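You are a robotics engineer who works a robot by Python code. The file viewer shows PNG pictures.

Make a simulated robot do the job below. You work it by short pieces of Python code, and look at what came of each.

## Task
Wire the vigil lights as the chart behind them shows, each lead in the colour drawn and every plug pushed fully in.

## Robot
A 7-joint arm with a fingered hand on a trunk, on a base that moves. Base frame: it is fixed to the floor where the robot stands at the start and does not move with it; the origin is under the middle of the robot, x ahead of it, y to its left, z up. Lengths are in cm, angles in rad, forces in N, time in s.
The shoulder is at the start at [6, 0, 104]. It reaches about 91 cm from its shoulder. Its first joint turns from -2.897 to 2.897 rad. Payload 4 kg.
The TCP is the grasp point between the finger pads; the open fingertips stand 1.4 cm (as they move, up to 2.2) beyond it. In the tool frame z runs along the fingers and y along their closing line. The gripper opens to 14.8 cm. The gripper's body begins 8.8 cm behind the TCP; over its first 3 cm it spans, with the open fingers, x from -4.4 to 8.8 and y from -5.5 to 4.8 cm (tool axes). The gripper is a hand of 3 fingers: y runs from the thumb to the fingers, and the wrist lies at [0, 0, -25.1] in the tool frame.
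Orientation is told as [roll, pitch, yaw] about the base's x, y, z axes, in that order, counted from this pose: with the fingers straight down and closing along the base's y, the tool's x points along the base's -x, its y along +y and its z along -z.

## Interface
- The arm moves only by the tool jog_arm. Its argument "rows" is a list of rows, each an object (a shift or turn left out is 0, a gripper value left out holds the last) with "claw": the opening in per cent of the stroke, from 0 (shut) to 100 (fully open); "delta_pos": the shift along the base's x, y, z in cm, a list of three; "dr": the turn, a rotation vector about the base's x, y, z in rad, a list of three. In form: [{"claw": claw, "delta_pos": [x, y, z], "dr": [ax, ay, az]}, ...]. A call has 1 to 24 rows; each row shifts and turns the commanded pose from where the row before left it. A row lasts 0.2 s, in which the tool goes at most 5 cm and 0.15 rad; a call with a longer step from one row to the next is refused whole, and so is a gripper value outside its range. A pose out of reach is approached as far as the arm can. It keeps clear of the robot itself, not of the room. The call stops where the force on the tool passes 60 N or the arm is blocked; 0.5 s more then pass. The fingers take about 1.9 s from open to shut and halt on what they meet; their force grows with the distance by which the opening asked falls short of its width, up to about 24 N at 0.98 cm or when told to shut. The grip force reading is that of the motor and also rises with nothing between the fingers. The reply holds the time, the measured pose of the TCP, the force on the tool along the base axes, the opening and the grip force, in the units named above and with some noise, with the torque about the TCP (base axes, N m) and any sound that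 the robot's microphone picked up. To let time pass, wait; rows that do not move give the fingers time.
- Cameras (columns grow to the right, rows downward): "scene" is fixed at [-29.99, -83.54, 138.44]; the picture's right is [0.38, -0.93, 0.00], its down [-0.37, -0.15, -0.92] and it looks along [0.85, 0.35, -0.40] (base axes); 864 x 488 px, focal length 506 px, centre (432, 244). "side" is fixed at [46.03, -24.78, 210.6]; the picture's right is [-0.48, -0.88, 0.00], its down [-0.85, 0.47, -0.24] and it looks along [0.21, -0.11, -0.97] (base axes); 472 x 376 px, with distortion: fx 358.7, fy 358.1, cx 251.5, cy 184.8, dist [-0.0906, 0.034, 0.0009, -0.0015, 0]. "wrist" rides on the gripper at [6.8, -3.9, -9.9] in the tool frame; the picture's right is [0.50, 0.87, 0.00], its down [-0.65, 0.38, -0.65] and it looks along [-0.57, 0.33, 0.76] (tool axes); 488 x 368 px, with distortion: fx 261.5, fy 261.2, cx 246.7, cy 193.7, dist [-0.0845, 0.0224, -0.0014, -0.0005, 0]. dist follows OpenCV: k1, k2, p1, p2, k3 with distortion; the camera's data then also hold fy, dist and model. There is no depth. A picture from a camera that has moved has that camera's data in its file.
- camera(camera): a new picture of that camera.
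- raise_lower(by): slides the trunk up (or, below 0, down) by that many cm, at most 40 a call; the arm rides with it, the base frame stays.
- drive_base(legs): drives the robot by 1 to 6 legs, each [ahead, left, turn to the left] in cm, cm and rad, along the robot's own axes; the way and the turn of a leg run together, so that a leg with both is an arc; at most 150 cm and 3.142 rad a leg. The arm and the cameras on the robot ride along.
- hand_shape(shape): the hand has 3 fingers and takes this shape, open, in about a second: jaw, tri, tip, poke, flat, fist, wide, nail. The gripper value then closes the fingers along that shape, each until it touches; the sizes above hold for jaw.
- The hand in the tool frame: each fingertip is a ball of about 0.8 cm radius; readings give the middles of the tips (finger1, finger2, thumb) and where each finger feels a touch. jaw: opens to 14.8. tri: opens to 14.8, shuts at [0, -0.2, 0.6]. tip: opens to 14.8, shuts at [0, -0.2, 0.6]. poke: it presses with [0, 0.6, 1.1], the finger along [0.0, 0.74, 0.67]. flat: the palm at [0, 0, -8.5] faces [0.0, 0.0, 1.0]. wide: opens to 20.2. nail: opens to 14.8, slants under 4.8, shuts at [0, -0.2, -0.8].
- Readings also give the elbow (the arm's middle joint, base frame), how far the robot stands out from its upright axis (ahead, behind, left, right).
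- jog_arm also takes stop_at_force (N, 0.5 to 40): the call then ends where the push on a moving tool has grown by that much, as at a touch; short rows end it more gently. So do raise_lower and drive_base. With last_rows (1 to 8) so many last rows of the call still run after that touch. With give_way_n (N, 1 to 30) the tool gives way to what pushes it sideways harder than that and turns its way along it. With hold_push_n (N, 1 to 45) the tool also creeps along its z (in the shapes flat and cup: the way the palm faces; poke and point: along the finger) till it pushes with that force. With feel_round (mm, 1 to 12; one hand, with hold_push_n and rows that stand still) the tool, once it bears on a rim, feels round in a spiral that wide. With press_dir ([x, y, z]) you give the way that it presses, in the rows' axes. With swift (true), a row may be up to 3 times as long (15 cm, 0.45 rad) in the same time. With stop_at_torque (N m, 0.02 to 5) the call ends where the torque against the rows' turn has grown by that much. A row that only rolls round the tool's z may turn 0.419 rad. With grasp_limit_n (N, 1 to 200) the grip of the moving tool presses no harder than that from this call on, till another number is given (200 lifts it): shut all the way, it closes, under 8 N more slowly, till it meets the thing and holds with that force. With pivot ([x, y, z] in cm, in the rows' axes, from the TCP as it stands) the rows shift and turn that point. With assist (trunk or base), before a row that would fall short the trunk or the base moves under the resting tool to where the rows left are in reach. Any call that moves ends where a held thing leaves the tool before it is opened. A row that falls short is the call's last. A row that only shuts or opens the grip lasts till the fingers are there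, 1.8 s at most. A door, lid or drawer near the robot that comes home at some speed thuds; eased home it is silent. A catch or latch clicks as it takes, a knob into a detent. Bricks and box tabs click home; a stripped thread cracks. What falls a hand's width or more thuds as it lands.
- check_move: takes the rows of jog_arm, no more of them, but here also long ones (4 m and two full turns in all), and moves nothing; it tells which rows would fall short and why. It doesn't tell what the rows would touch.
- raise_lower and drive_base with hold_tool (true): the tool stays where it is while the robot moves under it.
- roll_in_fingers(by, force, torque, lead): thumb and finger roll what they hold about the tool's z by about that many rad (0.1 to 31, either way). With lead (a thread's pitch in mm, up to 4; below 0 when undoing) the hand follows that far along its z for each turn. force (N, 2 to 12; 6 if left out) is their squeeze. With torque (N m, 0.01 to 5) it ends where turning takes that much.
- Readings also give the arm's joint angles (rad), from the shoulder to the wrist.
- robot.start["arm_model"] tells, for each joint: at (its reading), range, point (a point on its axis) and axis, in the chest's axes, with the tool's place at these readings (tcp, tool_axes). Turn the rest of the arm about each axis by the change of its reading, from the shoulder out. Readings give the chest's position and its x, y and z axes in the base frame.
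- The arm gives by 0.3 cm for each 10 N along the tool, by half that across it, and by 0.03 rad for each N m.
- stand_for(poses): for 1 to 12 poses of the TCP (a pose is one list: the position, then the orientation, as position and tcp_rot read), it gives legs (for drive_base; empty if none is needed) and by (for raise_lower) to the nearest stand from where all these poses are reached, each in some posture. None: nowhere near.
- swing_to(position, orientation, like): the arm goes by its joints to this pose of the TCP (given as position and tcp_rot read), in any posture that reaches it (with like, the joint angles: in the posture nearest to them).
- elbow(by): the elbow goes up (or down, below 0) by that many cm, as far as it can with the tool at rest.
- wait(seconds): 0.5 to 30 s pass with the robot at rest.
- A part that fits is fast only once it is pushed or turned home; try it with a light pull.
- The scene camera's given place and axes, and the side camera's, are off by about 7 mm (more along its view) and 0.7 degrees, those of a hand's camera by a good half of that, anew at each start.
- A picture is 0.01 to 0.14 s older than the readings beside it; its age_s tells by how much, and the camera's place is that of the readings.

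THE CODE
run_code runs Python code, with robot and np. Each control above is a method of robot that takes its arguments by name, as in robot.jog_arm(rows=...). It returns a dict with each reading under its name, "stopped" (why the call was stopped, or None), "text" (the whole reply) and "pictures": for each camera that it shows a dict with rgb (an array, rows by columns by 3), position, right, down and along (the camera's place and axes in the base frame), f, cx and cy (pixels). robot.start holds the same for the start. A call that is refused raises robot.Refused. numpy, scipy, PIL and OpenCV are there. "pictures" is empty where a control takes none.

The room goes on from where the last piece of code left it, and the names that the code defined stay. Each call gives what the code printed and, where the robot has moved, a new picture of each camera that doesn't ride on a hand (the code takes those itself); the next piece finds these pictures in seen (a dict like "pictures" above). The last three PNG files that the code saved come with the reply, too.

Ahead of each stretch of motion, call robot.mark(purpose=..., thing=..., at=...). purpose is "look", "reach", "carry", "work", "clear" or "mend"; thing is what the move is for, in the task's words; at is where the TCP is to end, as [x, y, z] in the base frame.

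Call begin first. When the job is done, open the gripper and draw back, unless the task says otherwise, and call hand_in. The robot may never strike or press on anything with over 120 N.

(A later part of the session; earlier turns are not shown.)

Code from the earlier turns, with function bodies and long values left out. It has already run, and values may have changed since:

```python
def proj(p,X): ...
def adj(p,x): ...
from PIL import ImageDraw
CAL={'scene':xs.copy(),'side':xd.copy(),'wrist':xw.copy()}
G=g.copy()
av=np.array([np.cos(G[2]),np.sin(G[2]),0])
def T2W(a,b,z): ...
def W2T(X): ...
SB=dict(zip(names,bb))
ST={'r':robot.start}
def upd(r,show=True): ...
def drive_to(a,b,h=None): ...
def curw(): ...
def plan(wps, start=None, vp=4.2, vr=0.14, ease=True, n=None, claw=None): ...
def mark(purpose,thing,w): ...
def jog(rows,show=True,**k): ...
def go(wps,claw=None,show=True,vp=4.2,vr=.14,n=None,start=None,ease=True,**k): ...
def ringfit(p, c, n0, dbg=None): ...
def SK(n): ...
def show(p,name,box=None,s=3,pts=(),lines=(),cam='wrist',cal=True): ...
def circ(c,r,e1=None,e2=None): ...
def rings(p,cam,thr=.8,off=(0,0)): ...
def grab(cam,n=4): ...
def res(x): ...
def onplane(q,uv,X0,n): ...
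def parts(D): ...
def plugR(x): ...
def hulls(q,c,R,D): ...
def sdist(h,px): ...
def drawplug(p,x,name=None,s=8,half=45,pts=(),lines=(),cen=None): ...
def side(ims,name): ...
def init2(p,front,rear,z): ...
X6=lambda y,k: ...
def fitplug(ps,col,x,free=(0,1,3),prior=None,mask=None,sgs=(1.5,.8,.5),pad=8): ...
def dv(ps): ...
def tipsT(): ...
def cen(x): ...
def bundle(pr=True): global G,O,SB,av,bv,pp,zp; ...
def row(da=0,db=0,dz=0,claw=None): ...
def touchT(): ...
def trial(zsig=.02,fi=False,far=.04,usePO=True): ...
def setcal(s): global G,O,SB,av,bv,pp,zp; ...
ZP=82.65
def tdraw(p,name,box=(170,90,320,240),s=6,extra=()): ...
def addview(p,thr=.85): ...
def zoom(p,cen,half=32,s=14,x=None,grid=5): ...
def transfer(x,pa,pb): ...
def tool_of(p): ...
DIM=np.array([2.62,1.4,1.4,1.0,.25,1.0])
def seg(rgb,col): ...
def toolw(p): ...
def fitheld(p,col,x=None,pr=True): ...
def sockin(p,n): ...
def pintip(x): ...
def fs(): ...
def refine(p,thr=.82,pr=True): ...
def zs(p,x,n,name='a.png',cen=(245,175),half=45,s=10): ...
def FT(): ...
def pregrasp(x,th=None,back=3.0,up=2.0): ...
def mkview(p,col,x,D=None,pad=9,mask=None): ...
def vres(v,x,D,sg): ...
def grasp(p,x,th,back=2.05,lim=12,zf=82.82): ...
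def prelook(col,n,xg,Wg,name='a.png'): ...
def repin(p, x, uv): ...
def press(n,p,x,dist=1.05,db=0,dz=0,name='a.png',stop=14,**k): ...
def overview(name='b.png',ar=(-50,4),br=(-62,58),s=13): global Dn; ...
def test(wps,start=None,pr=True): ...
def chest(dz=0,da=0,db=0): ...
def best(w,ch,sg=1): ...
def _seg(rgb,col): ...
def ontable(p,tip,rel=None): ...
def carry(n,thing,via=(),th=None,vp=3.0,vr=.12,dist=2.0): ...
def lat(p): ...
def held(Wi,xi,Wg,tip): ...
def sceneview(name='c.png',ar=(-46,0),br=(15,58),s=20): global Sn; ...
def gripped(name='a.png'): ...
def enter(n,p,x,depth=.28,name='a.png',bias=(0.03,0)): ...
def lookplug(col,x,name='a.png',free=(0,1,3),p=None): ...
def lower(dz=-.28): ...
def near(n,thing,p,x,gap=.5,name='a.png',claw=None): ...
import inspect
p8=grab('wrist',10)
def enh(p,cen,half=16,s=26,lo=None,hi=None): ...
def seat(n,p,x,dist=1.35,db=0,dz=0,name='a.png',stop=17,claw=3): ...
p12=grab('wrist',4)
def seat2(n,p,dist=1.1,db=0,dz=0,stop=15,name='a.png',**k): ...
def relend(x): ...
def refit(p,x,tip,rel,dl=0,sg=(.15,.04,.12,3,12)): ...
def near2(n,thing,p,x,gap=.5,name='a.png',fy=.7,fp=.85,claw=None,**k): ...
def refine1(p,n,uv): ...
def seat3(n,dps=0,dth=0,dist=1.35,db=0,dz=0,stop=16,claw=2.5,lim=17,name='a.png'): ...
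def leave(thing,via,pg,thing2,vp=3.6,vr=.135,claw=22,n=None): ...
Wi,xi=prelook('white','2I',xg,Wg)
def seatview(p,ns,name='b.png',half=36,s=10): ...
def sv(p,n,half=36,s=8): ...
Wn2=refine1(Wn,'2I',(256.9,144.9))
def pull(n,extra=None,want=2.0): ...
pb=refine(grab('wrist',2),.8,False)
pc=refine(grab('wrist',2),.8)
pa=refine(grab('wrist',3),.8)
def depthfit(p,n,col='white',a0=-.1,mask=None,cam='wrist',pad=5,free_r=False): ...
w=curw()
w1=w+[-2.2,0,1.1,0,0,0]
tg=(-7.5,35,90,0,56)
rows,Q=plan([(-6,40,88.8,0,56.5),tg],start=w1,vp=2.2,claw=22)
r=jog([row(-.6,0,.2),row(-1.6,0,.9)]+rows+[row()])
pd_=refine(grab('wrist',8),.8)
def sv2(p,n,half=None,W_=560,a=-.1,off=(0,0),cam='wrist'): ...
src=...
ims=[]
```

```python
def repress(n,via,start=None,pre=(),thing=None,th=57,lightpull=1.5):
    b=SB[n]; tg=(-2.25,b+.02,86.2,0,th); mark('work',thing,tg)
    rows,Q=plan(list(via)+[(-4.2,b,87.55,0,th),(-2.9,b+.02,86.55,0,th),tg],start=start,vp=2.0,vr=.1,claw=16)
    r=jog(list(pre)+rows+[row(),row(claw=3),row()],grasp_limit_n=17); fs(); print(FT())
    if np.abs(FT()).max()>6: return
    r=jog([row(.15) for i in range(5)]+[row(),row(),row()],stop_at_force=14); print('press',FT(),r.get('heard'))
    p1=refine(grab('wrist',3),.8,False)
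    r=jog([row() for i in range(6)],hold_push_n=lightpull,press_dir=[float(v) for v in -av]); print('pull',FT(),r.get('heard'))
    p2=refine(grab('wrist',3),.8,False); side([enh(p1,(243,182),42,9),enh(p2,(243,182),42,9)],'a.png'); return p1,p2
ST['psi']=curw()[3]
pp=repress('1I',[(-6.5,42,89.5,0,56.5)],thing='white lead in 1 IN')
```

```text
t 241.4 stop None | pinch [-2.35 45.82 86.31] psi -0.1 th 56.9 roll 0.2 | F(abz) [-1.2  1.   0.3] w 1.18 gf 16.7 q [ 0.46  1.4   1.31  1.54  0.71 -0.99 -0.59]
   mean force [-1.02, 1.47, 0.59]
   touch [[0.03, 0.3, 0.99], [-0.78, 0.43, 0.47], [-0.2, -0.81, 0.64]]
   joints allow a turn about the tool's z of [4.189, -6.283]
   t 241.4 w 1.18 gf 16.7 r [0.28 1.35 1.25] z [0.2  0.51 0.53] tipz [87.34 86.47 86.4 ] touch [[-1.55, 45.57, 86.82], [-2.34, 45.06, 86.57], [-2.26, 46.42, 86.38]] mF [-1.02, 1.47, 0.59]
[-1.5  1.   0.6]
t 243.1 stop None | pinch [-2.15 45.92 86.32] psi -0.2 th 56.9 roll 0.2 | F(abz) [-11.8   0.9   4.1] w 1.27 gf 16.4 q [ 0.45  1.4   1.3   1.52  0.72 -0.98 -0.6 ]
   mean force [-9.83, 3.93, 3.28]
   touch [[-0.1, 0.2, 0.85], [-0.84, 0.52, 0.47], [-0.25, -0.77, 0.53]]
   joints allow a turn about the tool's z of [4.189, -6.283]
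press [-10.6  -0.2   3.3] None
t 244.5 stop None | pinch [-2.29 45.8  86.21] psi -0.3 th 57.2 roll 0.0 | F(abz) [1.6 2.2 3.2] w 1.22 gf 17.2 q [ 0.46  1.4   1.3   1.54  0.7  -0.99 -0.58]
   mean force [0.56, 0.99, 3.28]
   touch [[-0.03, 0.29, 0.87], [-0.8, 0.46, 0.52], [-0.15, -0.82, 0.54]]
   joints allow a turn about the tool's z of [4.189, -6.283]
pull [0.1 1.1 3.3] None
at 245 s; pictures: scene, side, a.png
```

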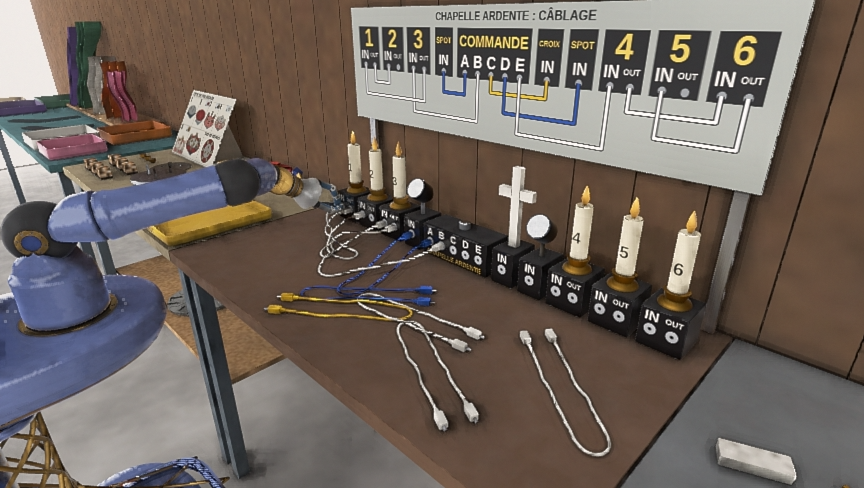

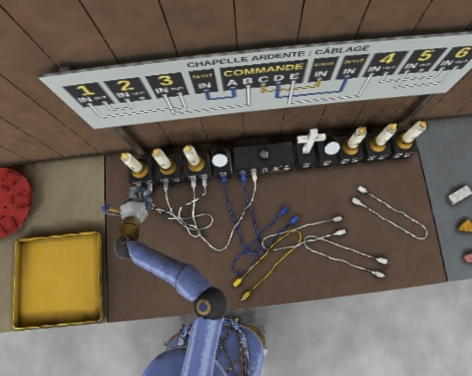

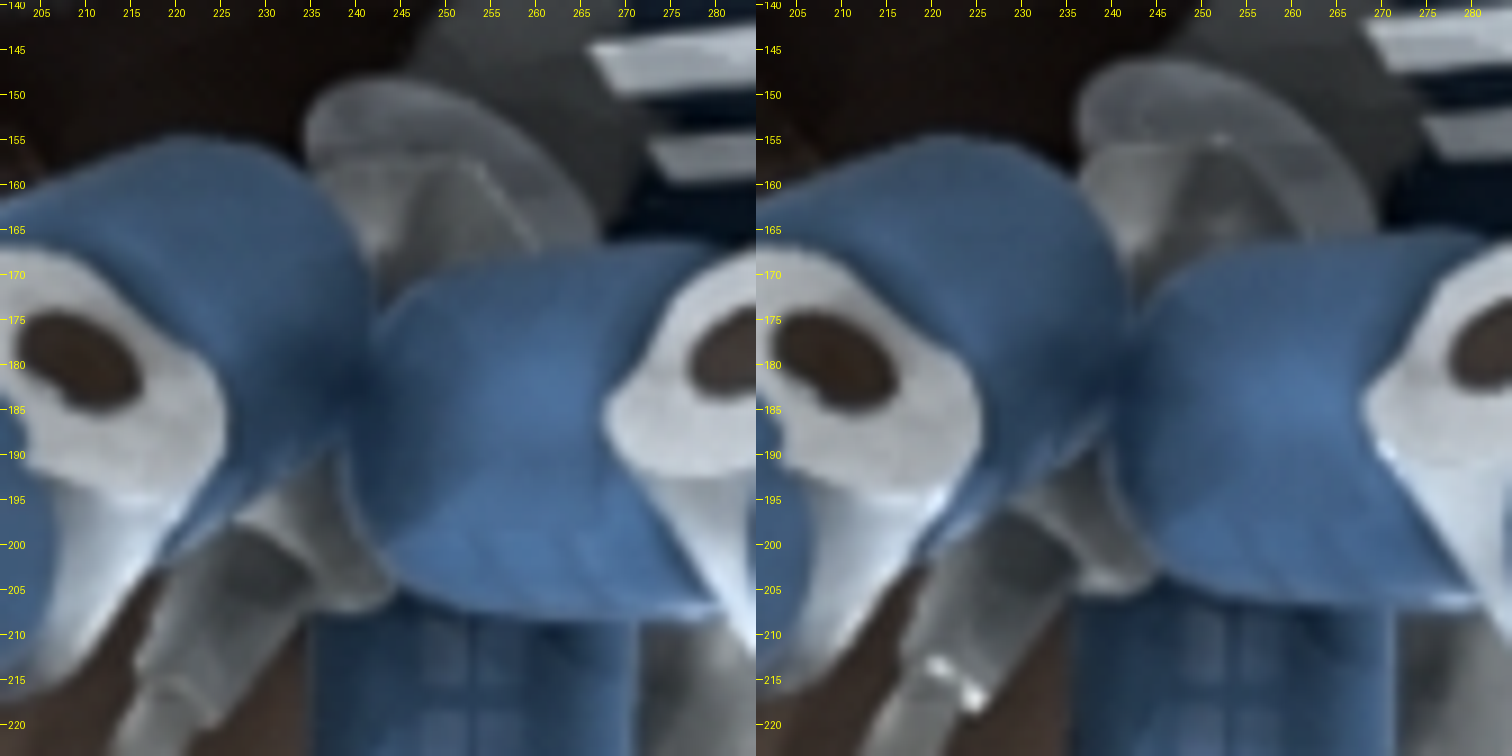

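```python
r=jog([row(.15,.04,.07),row(.15,.03,.06),row(.15),row(.15),row(.15),row(.15),row(),row(),row()],stop_at_force=17); print('press',FT(),r.get('heard'))
p1=refine(grab('wrist',3),.8,False); side([enh(pp[0],(243,182),42,9),enh(p1,(243,182),42,9)],'a.png')
```

```text
t 246.5 stop None | pinch [-2.07 45.95 86.41] psi -0.2 th 56.8 roll 0.1 | F(abz) [-15.2  -0.7   3.5] w 1.26 gf 17.0 q [ 0.45  1.4   1.3   1.51  0.73 -0.98 -0.6 ]
   mean force [-13.55, 5.24, 3.25]
   touch [[-0.22, 0.08, 0.84], [-0.87, 0.37, 0.54], [-0.31, -0.9, 0.43]]
   joints allow a turn about the tool's z of [4.189, -6.283]
press [-14.5  -0.4   3.2] None
at 247 s; pictures: scene, side, a.png
```

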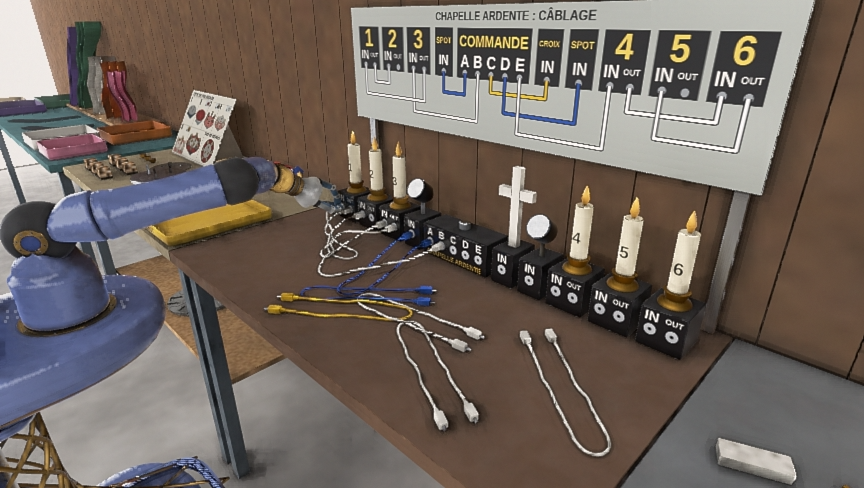

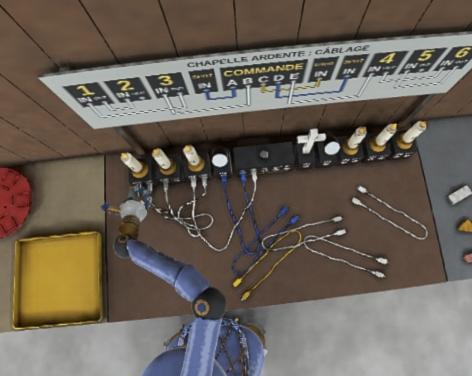

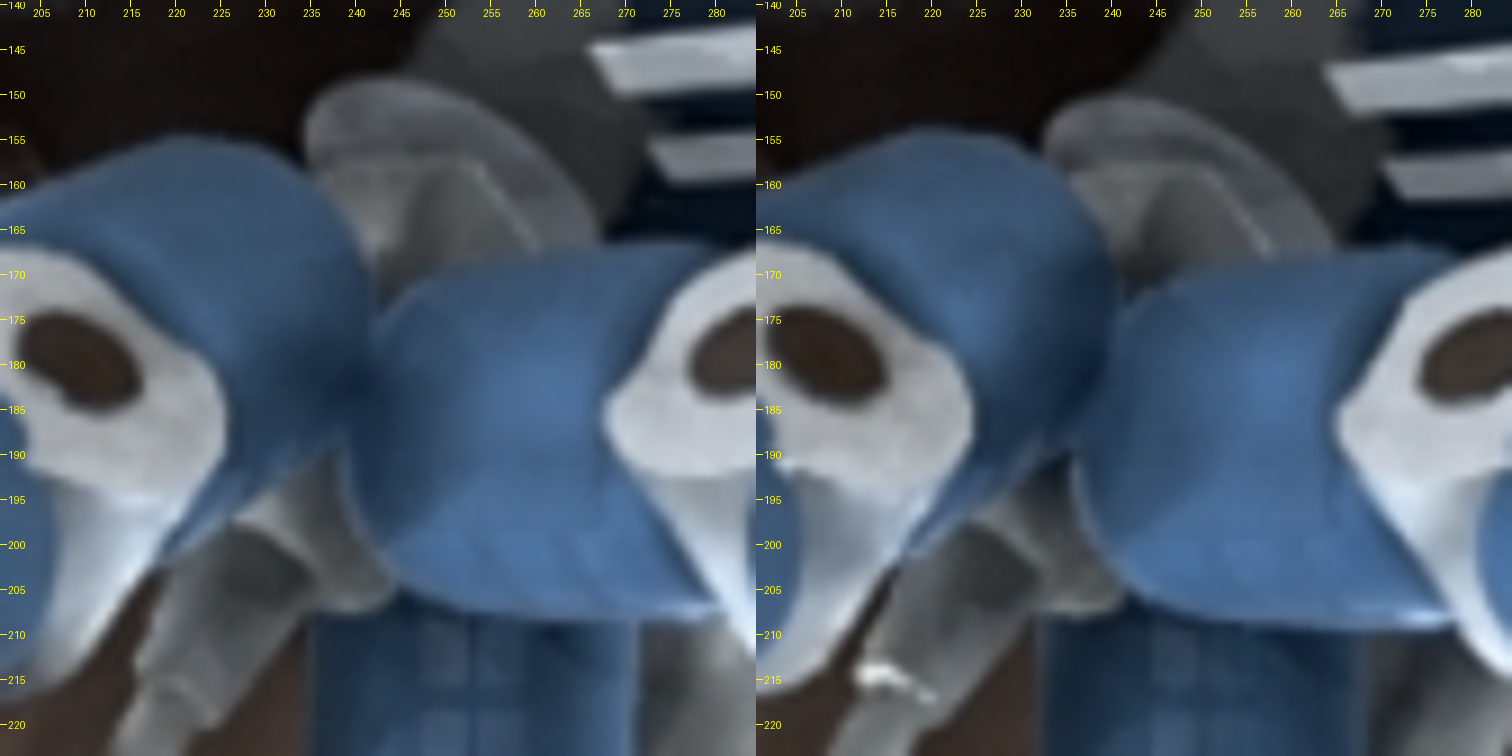

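```python
def release(thing,tg=None):
    f=-FT()[0]; d=max(f,0)*.036; w=curw(); mark('clear',thing,w+[-2.2,0,1.1,0,0,0] if tg is None else tg)
    jog([row(-d*.6),row(-d*.4),row(claw=16)],False); w=curw(); ST['psi']=w[3]; return w+[-2.2,0,1.1,0,0,0]
def repress(n,via,start=None,pre=(),thing=None,th=57):
    b=SB[n]; tg=(-2.25,b+.05,86.3,0,th); mark('work',thing,tg)
    rows,Q=plan(list(via)+[(-4.2,b,87.6,0,th),(-2.9,b+.05,86.65,0,th),tg],start=start,vp=2.6,vr=.1,claw=16); rows=list(pre)+rows+[row(),row(claw=3),row()]
    while len(rows)>24: jog(rows[:14],False); rows=rows[14:]
    r=jog(rows,grasp_limit_n=17); fs(); print(FT())
    if np.abs(FT()).max()>6: return
    p0=refine(grab('wrist',3),.8,False)
    r=jog([row(.15,0,.015) for i in range(6)]+[row(),row(),row()],stop_at_force=17); print('press',FT(),r.get('heard'))
    p1=refine(grab('wrist',3),.8,False); side([enh(p0,(243,182),42,9),enh(p1,(243,182),42,9)],'a.png'); return p0,p1
w1=release('white lead in 1 IN')
pp=repress('3O',[(-6.5,42,90,0,57),(-6.5,27,90,0,57)],start=w1,pre=[row(-.6,0,.2),row(-1.6,0,.9)],thing='white lead in 3 OUT')
depthfit(pp[1],'3I').save('b.png')
```

```text
t 252.9 stop None | pinch [-2.46 22.06 86.26] psi -0.3 th 56.9 roll -0.0 | F(abz) [1.  0.8 0.3] w 1.18 gf 17.3 q [ 0.93  1.35  1.25  1.58  0.8  -0.59 -0.84]
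   mean force [0.16, 0.49, 0.04]
   touch [[-0.02, 0.51, 0.99], [-0.83, 0.35, 0.48], [-0.2, -0.95, 0.5]]
   joints allow a turn about the tool's z of [4.538, -6.283]
   t 252.9 w 1.18 gf 17.3 r [0.42 1.37 1.28] z [0.14 0.54 0.48] tipz [87.43 86.53 86.38] touch [[-1.63, 21.6, 86.82], [-2.49, 21.34, 86.44], [-2.52, 22.78, 86.34]] mF [0.16, 0.49, 0.04]
[-0.   0.5  0. ]
t 254.9 stop None | pinch [-1.98 21.88 86.44] psi -0.2 th 56.6 roll 0.1 | F(abz) [-15.    1.9   0.6] w 1.21 gf 17.2 q [ 0.91  1.34  1.24  1.55  0.84 -0.58 -0.86]
   mean force [-13.59, 7.71, -0.38]
   touch [[-0.3, 0.04, 0.79], [-0.97, 0.19, 0.47], [-0.29, -0.92, 0.62]]
   joints allow a turn about the tool's z of [4.538, -6.283]
press [-15.5   1.8  -0.4] None
3I front a -0.20 shift [-0.3 -0.3] yaw/pitch/roll [-0.4  0.2 -4.4] R 1.107
at 255 s; pictures: scene, side, a.png, b.png
```

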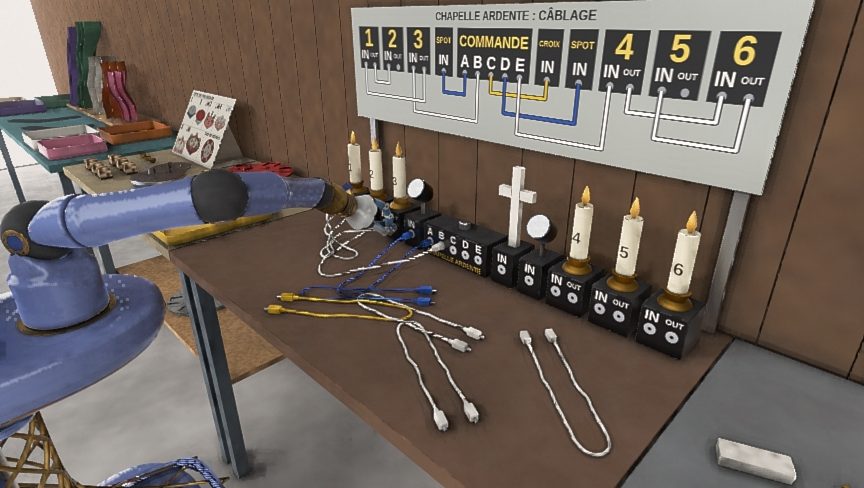

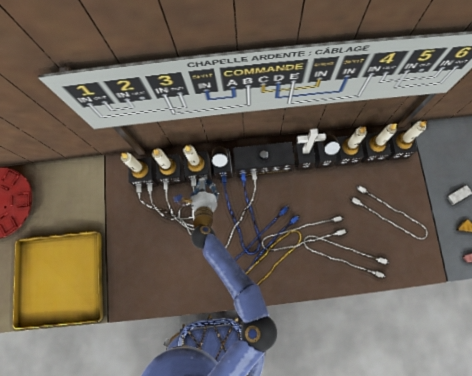

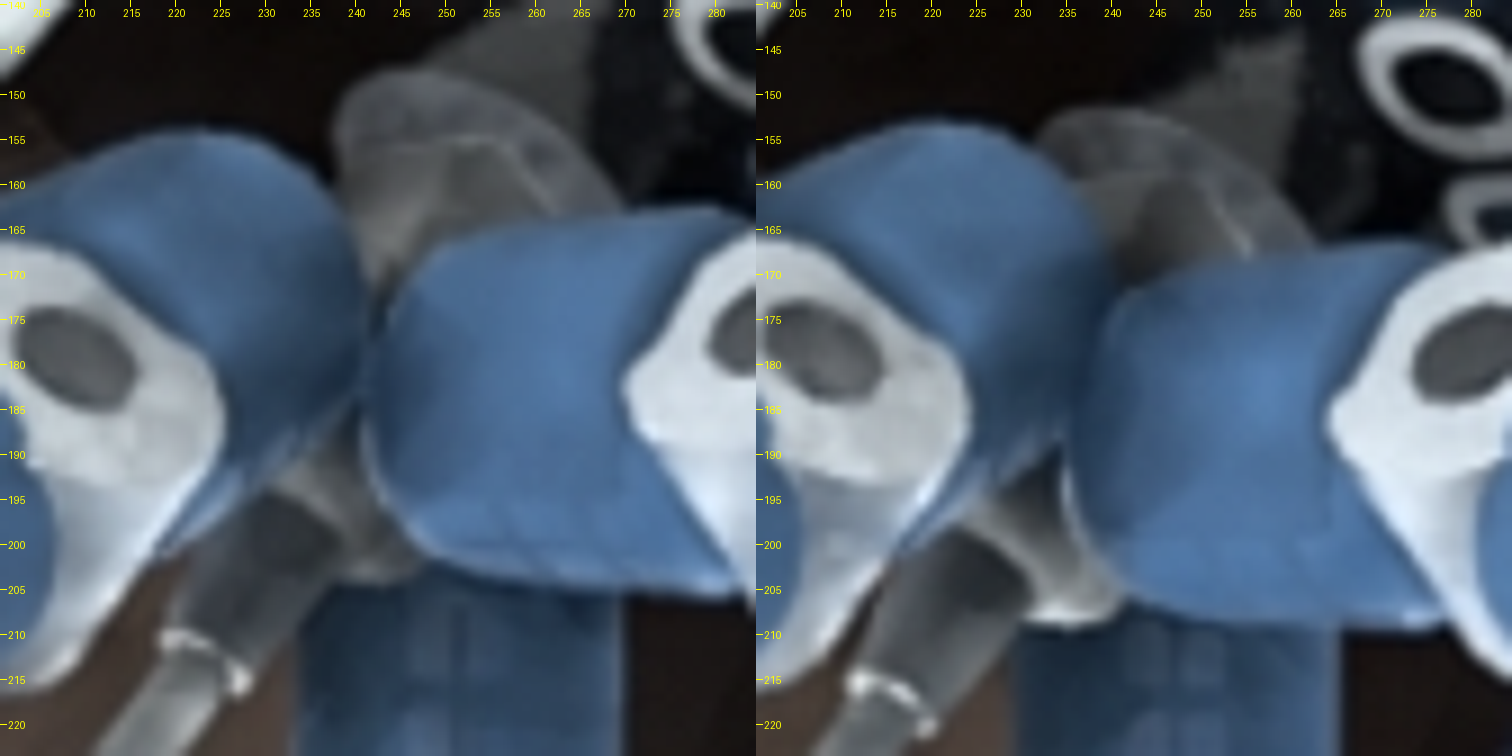

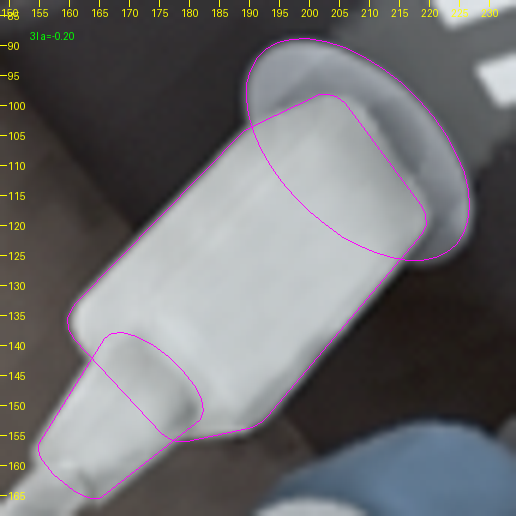

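```python
tg=(-14,27,94,-15,55); w1=release('white lead in 3 OUT',tg)
rows,Q=plan([(-7,23,90.5,-3,56),tg],start=w1,vp=3.4,claw=22); r=jog([row(-.6,0,.2),row(-1.6,0,.9)]+rows); ST['psi']=-15
legs=drive_to(-80.5,-24); print(legs); mark('reach','blue lead, plug for D',(-14,27-55.6,94,-15,55))
r=upd(robot.drive_base(legs=legs)); x_,y_,h_=r['robot x, y, heading']; print(W2T(np.array([x_,y_,0])).round(2),h_-G[2])
_=overview('b.png',ar=(-50,3),br=(-62,25),s=14)
```

```text
t 258.7 stop None | pinch [-14.22  26.88  94.17] psi -14.6 th 55.3 roll -0.1 | F(abz) [ 0.3 -1.3  0.4] w 3.02 gf 0.0 q [ 1.01  1.12  1.44  2.06  0.89 -1.12 -0.45]
   joints allow a turn about the tool's z of [4.189, -6.283]
[[-0.7107185255155606, -55.933129210395684, -0.009065359621419855]]
t 262.5 stop None | pinch [-14.83 -30.1   94.  ] psi -15.4 th 55.1 roll -0.0 | F(abz) [ 0.4  0.2 -0.2] w 3.02 gf 0.0 q [ 1.    1.12  1.44  2.06  0.89 -1.12 -0.45]
[-80.59 -24.36   0.  ] -0.0039346403785801565
at 262 s; pictures: scene, side, b.png
```

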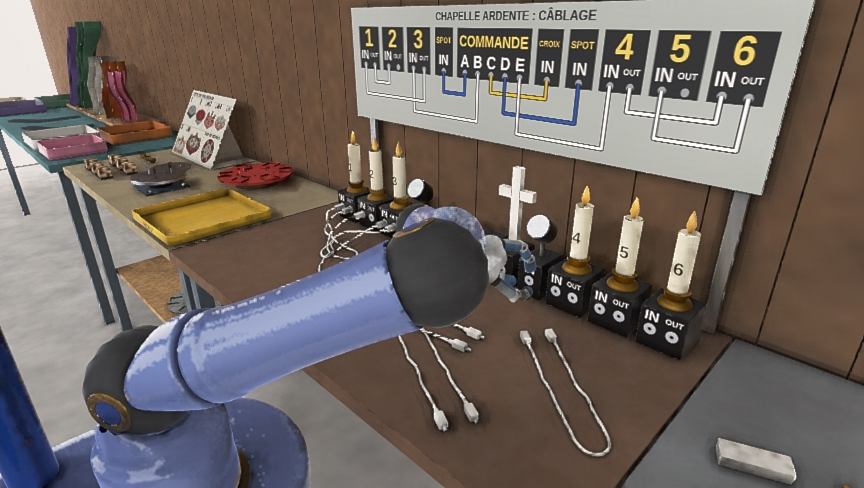

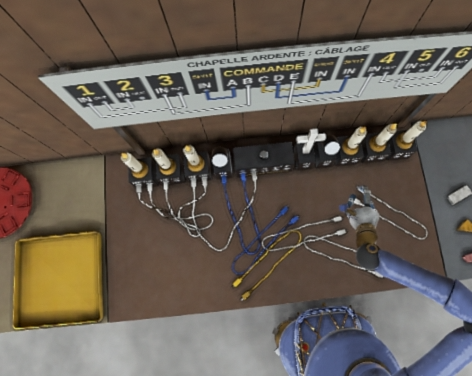

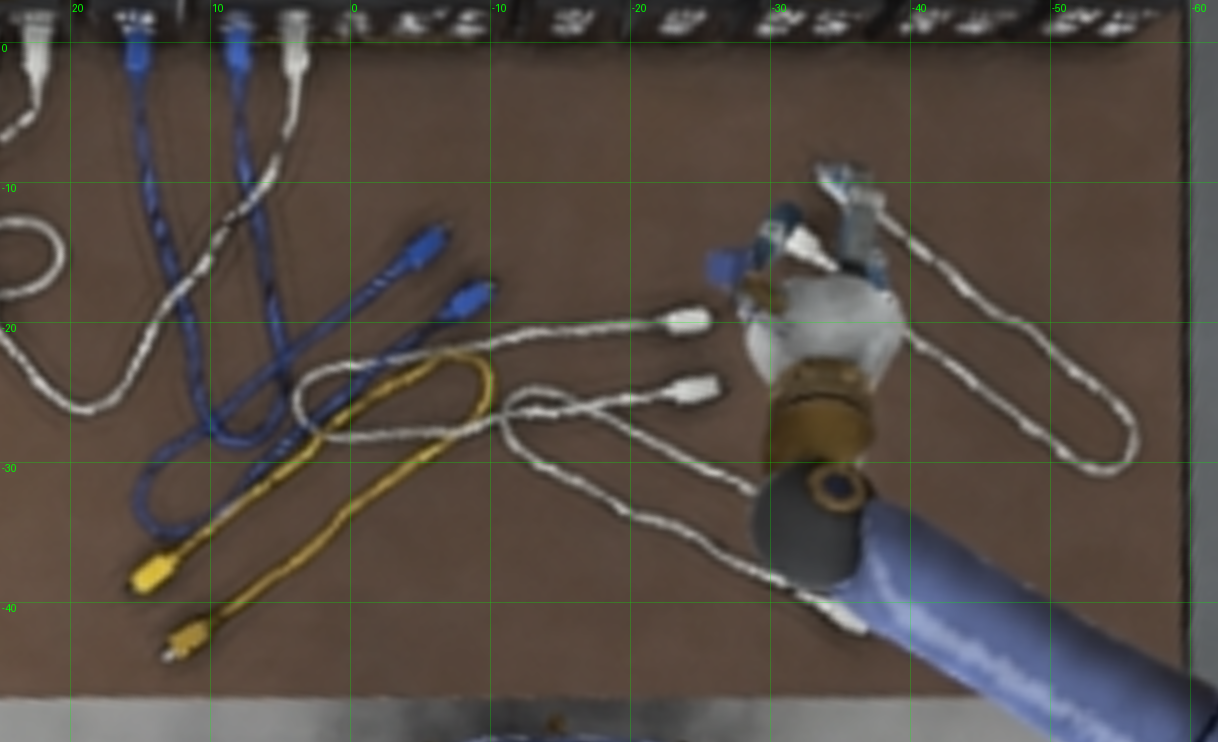

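```python
ps=-52; xp=np.array([*(np.array([-14.6,-5.2])+1.3*dv(ps)),ZP,ps,0,0]); pg=pregrasp(xp,54,back=2.5); print(np.round(pg,1))
via=[(-16,-12,91,-38,54.5)]
Q=test(via+[pg])
gp=xp[:2]-2.05*dv(ps)
Q=test(via+[pg,(*gp,82.8,ps,54),(gp[0]+.3,gp[1],85.5,ps+7,54),(-9,-4,87,-12,55),(-5.2,-4,86.4,0,57),(-2,-4,86.4,0,58)],pr=False)
```

```text
[-16.6  -2.7  84.9 -52.   54. ]
0 [-14.8 -30.1  94.  -15.4  55.1  -0. ] [ 1.    1.12  1.45  2.06  0.89 -1.13 -0.45] 0.000 elb [-55. -48. 118.]
3 [-15.4 -20.9  93.2 -26.3  54.9  -0. ] [ 0.63  1.13  1.39  1.96  0.97 -1.48 -0.2 ] 0.000 elb [-48. -40. 117.]
6 [-16.1 -10.2  90.3 -40.6  54.4   0. ] [ 0.17  1.24  1.29  1.6   1.07 -1.77 -0.01] 0.000 elb [-42. -27. 113.]
9 [-16.6  -2.7  84.9 -52.   54.    0. ] [-0.17  1.41  1.22  1.15  1.09 -1.87  0.05] 0.000 elb [-42. -16. 108.]
9 rows; every row is in reach

17 rows; every row is in reach
at 262 s; pictures: scene, side
```

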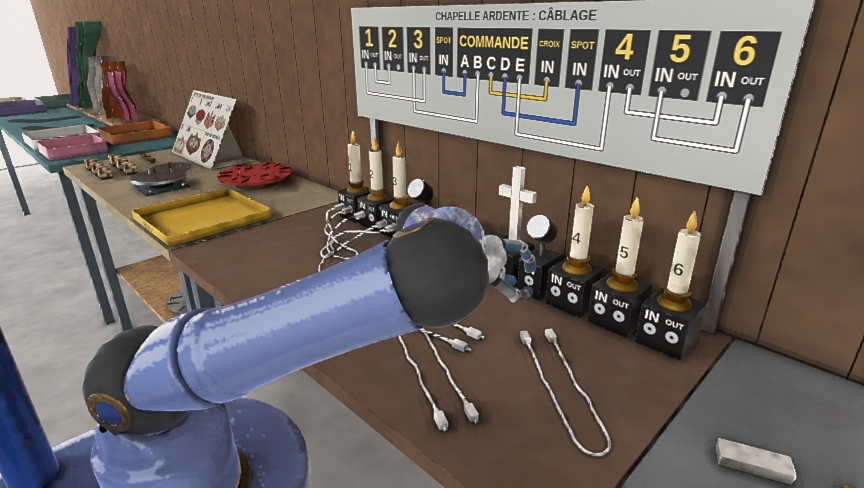

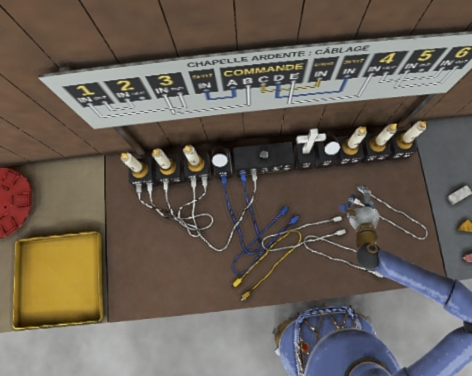

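```python
mark('reach','blue lead, plug for D',pg); rows,Q=plan([(-16,-11,90.5,-40,54.5),pg],vp=3.6); r=jog(rows+[row()]); ST['psi']=ps
Wp,xp=lookplug('blue',xp)
```

```text
t 264.9 stop None | pinch [-16.57  -2.76  84.87] psi -52.1 th 54.1 roll -0.3 | F(abz) [ 0.6  0.3 -0.9] w 3.03 gf 0.1 q [-0.22  1.33  1.05  1.14  1.25 -1.77  0.08]
   joints allow a turn about the tool's z of [2.967, -2.967]
plug [-13.79  -6.38  82.65 -50.25   0.     0.  ] rms 0.08 tool(cam) [-16.43  -2.73  84.86 -52.08  54.06  -0.4 ] read [-16.57  -2.76  84.87 -52.1   54.09  -0.27]
model pin px [259.1 130.9] relief end px [223.9 181.1]
at 265 s; pictures: scene, side, a.png
```

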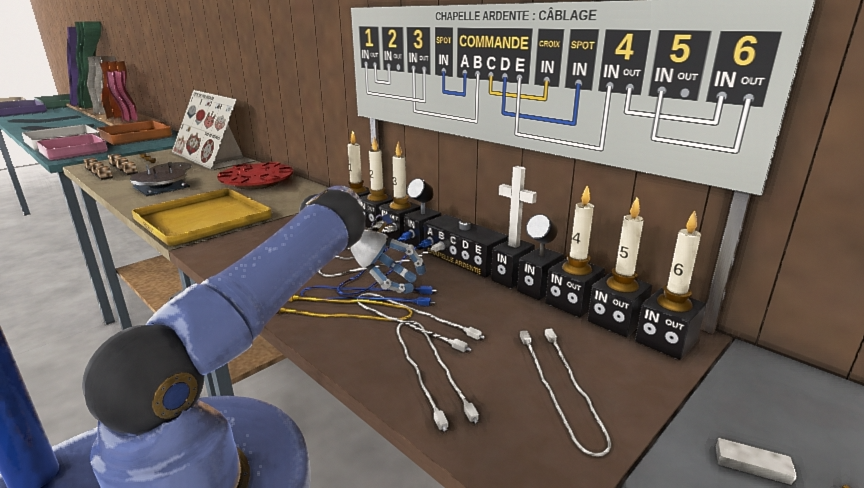

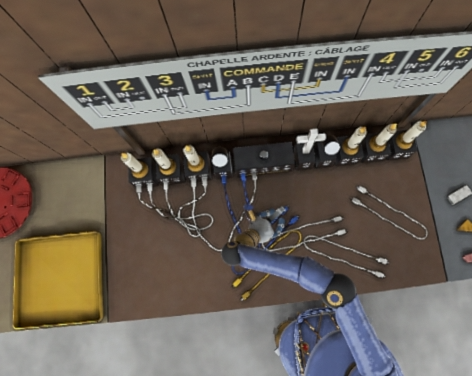

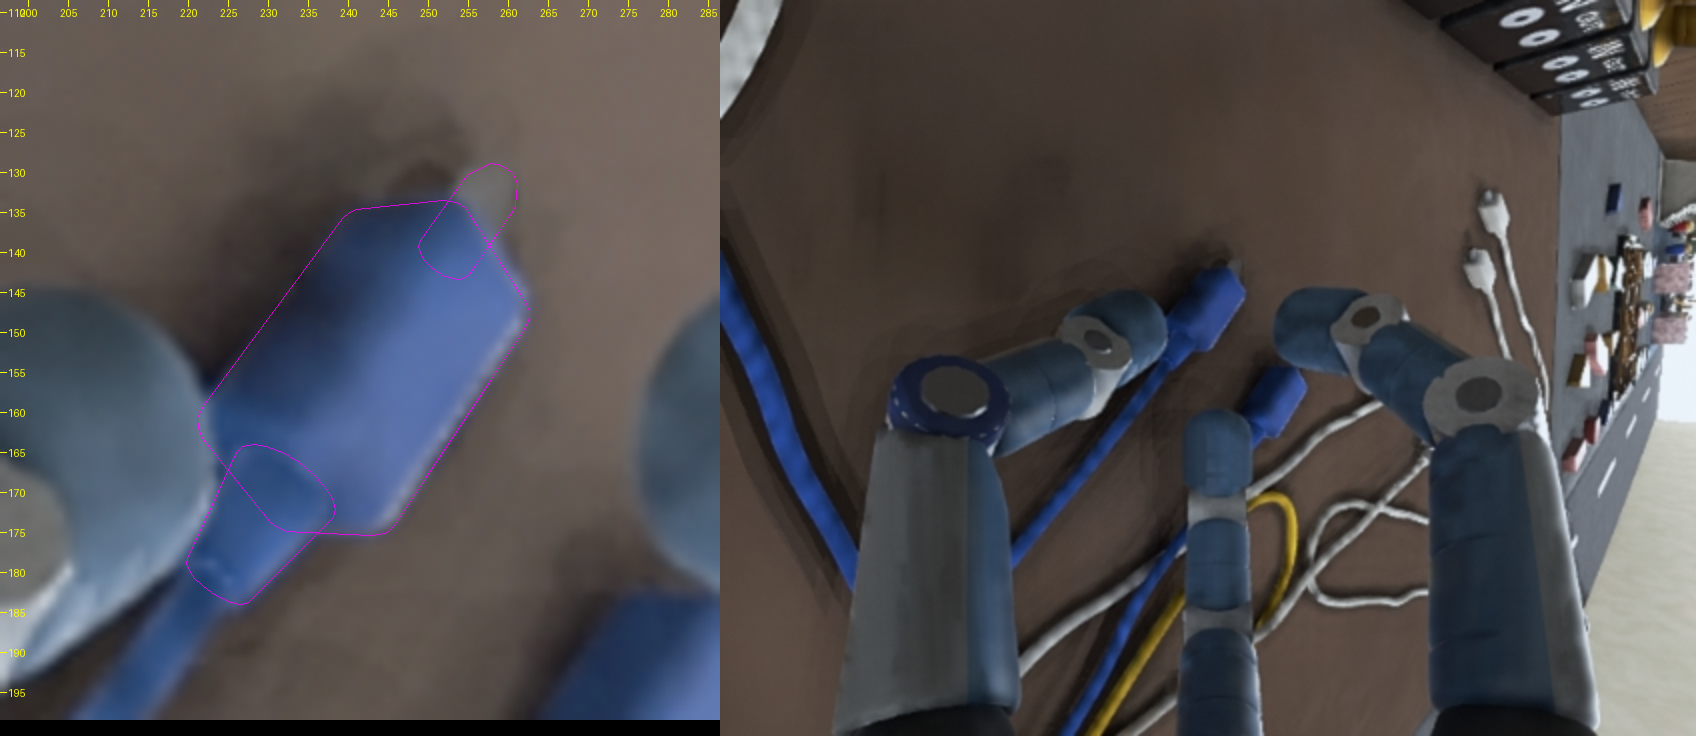

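```python
grasp(Wp,xp,54,back=2.1,zf=82.82); Wg=gripped(); enh(Wg,(238,185),45,9).save('b.png')
```

```text
t 267.3 stop None | pinch [-15.27  -4.9   82.93] psi -50.2 th 54.2 roll 0.0 | F(abz) [ 0.  -0.3  1.2] w 1.66 gf 7.9 q [-0.16  1.34  1.03  1.21  1.22 -1.7   0.1 ]
   mean force [0.03, -0.22, 1.12]
   touch [[0.09, 0.51, 1.08], [-0.79, 0.31, 0.54], [-0.21, -0.96, 0.42]]
   joints allow a turn about the tool's z of [3.142, -3.142]
   t 267.3 w 1.66 gf 7.9 r [0.69 1.31 1.52] z [0.24 0.4  0.53] tipz [84.25 83.23 82.9 ] touch [[-14.95, -5.91, 83.47], [-15.76, -5.36, 83.08], [-14.8, -4.33, 83.05]] mF [0.03, -0.22, 1.12]
[ 0.1 -0.2  1.1]
model pin px [263.9 151.8] relief end px [221.4 212.5]
at 267 s; pictures: scene, side, a.png, b.png
```

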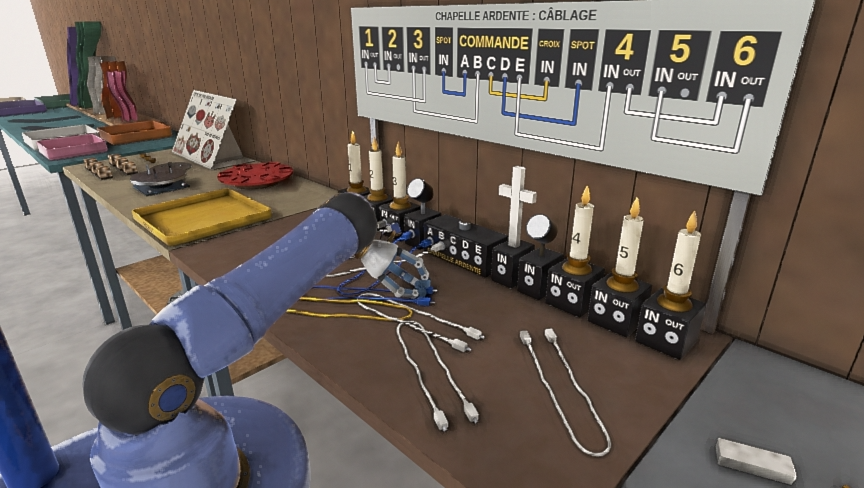

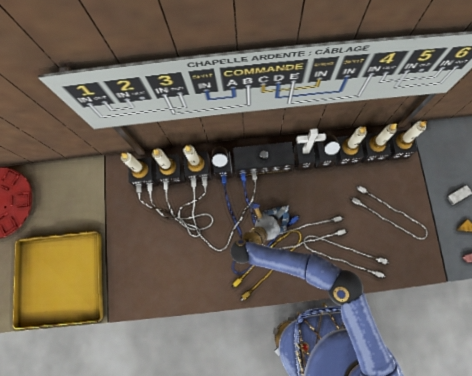

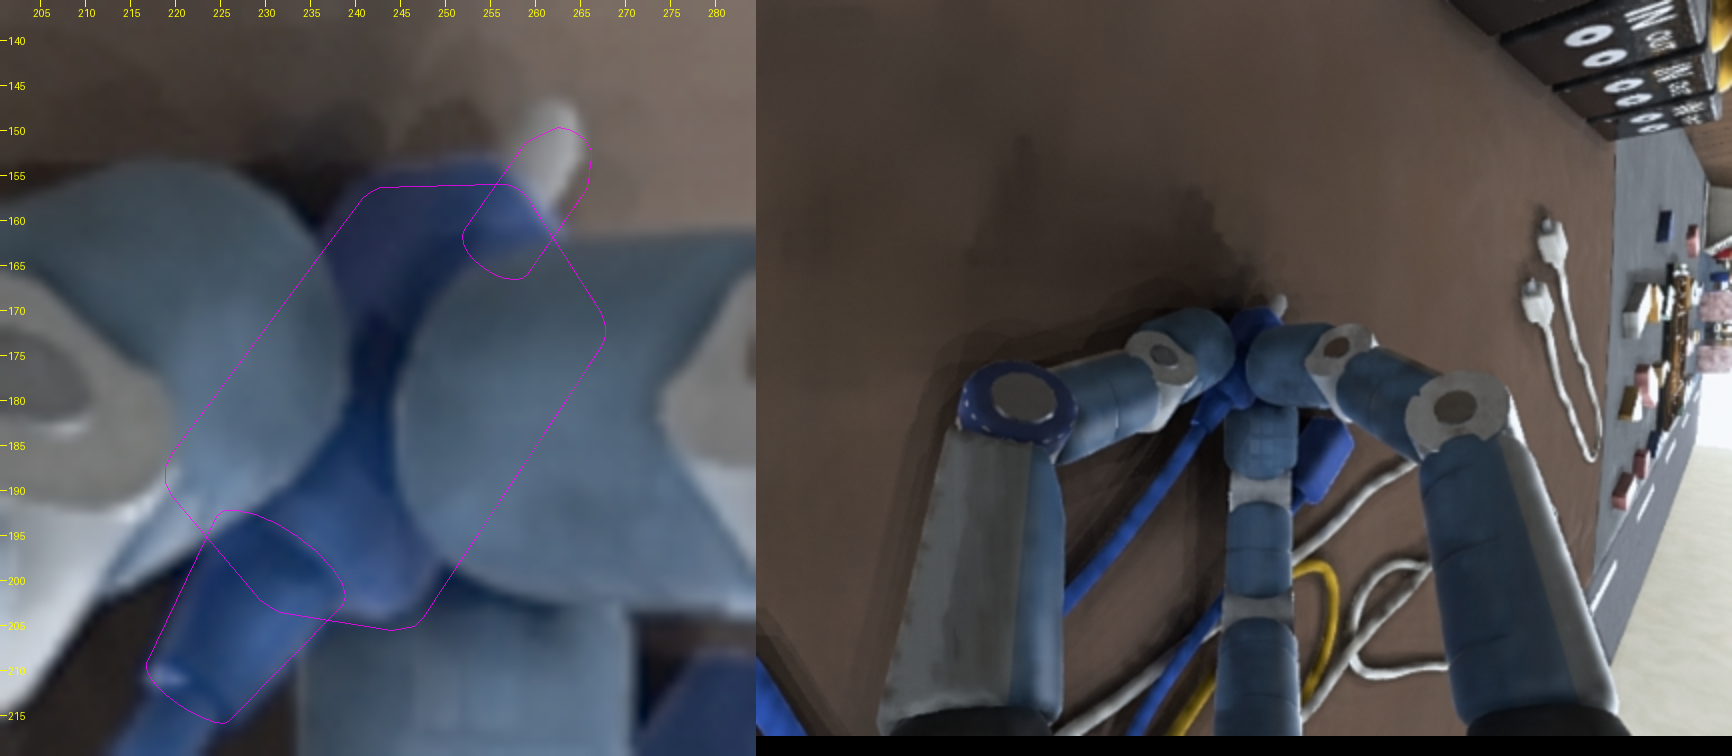

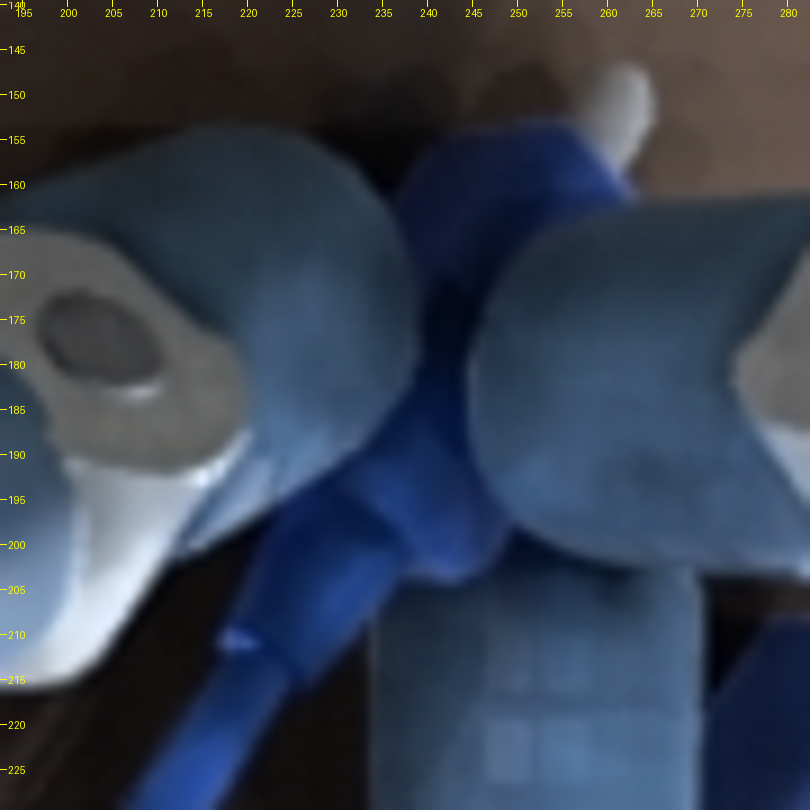

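```python
xg=ontable(Wg,(262.7,148.2),(221.6,212.7)); print(xg.round(2))
w=curw()
carry('D','blue lead, plug for D',via=[(w[0]+.6,w[1]+.2,85.4,-42,54.2),(-9.5,-4.1,86.8,-13,56)],th=57,vp=2.6)
Wi,xi=prelook('blue','D',xg,Wg); seatview(Wi,['A','B'])
```

```text
pin from pinch: along 3.25 left 0.20 down 0.24 yaw 3.0
[-13.76  -6.4   82.61 -47.21   0.     0.  ]
t 270.2 stop None | pinch [-5.17 -4.04 86.32] psi -0.0 th 56.6 roll 0.3 | F(abz) [ 0.2 -1.3 -0.7] w 1.63 gf 12.0 q [ 0.22  1.18  1.03  1.53  0.86 -0.92 -0.32]
   mean force [0.06, 0.12, 0.01]
   touch [[-0.03, 0.29, 0.85], [-0.84, 0.28, 0.39], [-0.21, -1.01, 0.36]]
   joints allow a turn about the tool's z of [4.189, -6.283]
   t 270.2 w 1.63 gf 12.0 r [0.59 1.28 1.34] z [0.1  0.36 0.42] tipz [87.65 86.66 86.46] touch [[-4.52, -4.31, 86.85], [-5.29, -4.7, 86.51], [-5.37, -3.27, 86.45]] mF [0.06, 0.12, 0.01]
refine ['C', 'D'] [ 0.03 -0.01  0.07] res 0.13
as gripped [-2.89 -3.75 86.29  2.9   2.5   0.05] pin [-1.89 -3.7  86.33] socket -3.99 85.95 pin px [262.7 148.2]
at 270 s; pictures: scene, side, a.png, b.png
```

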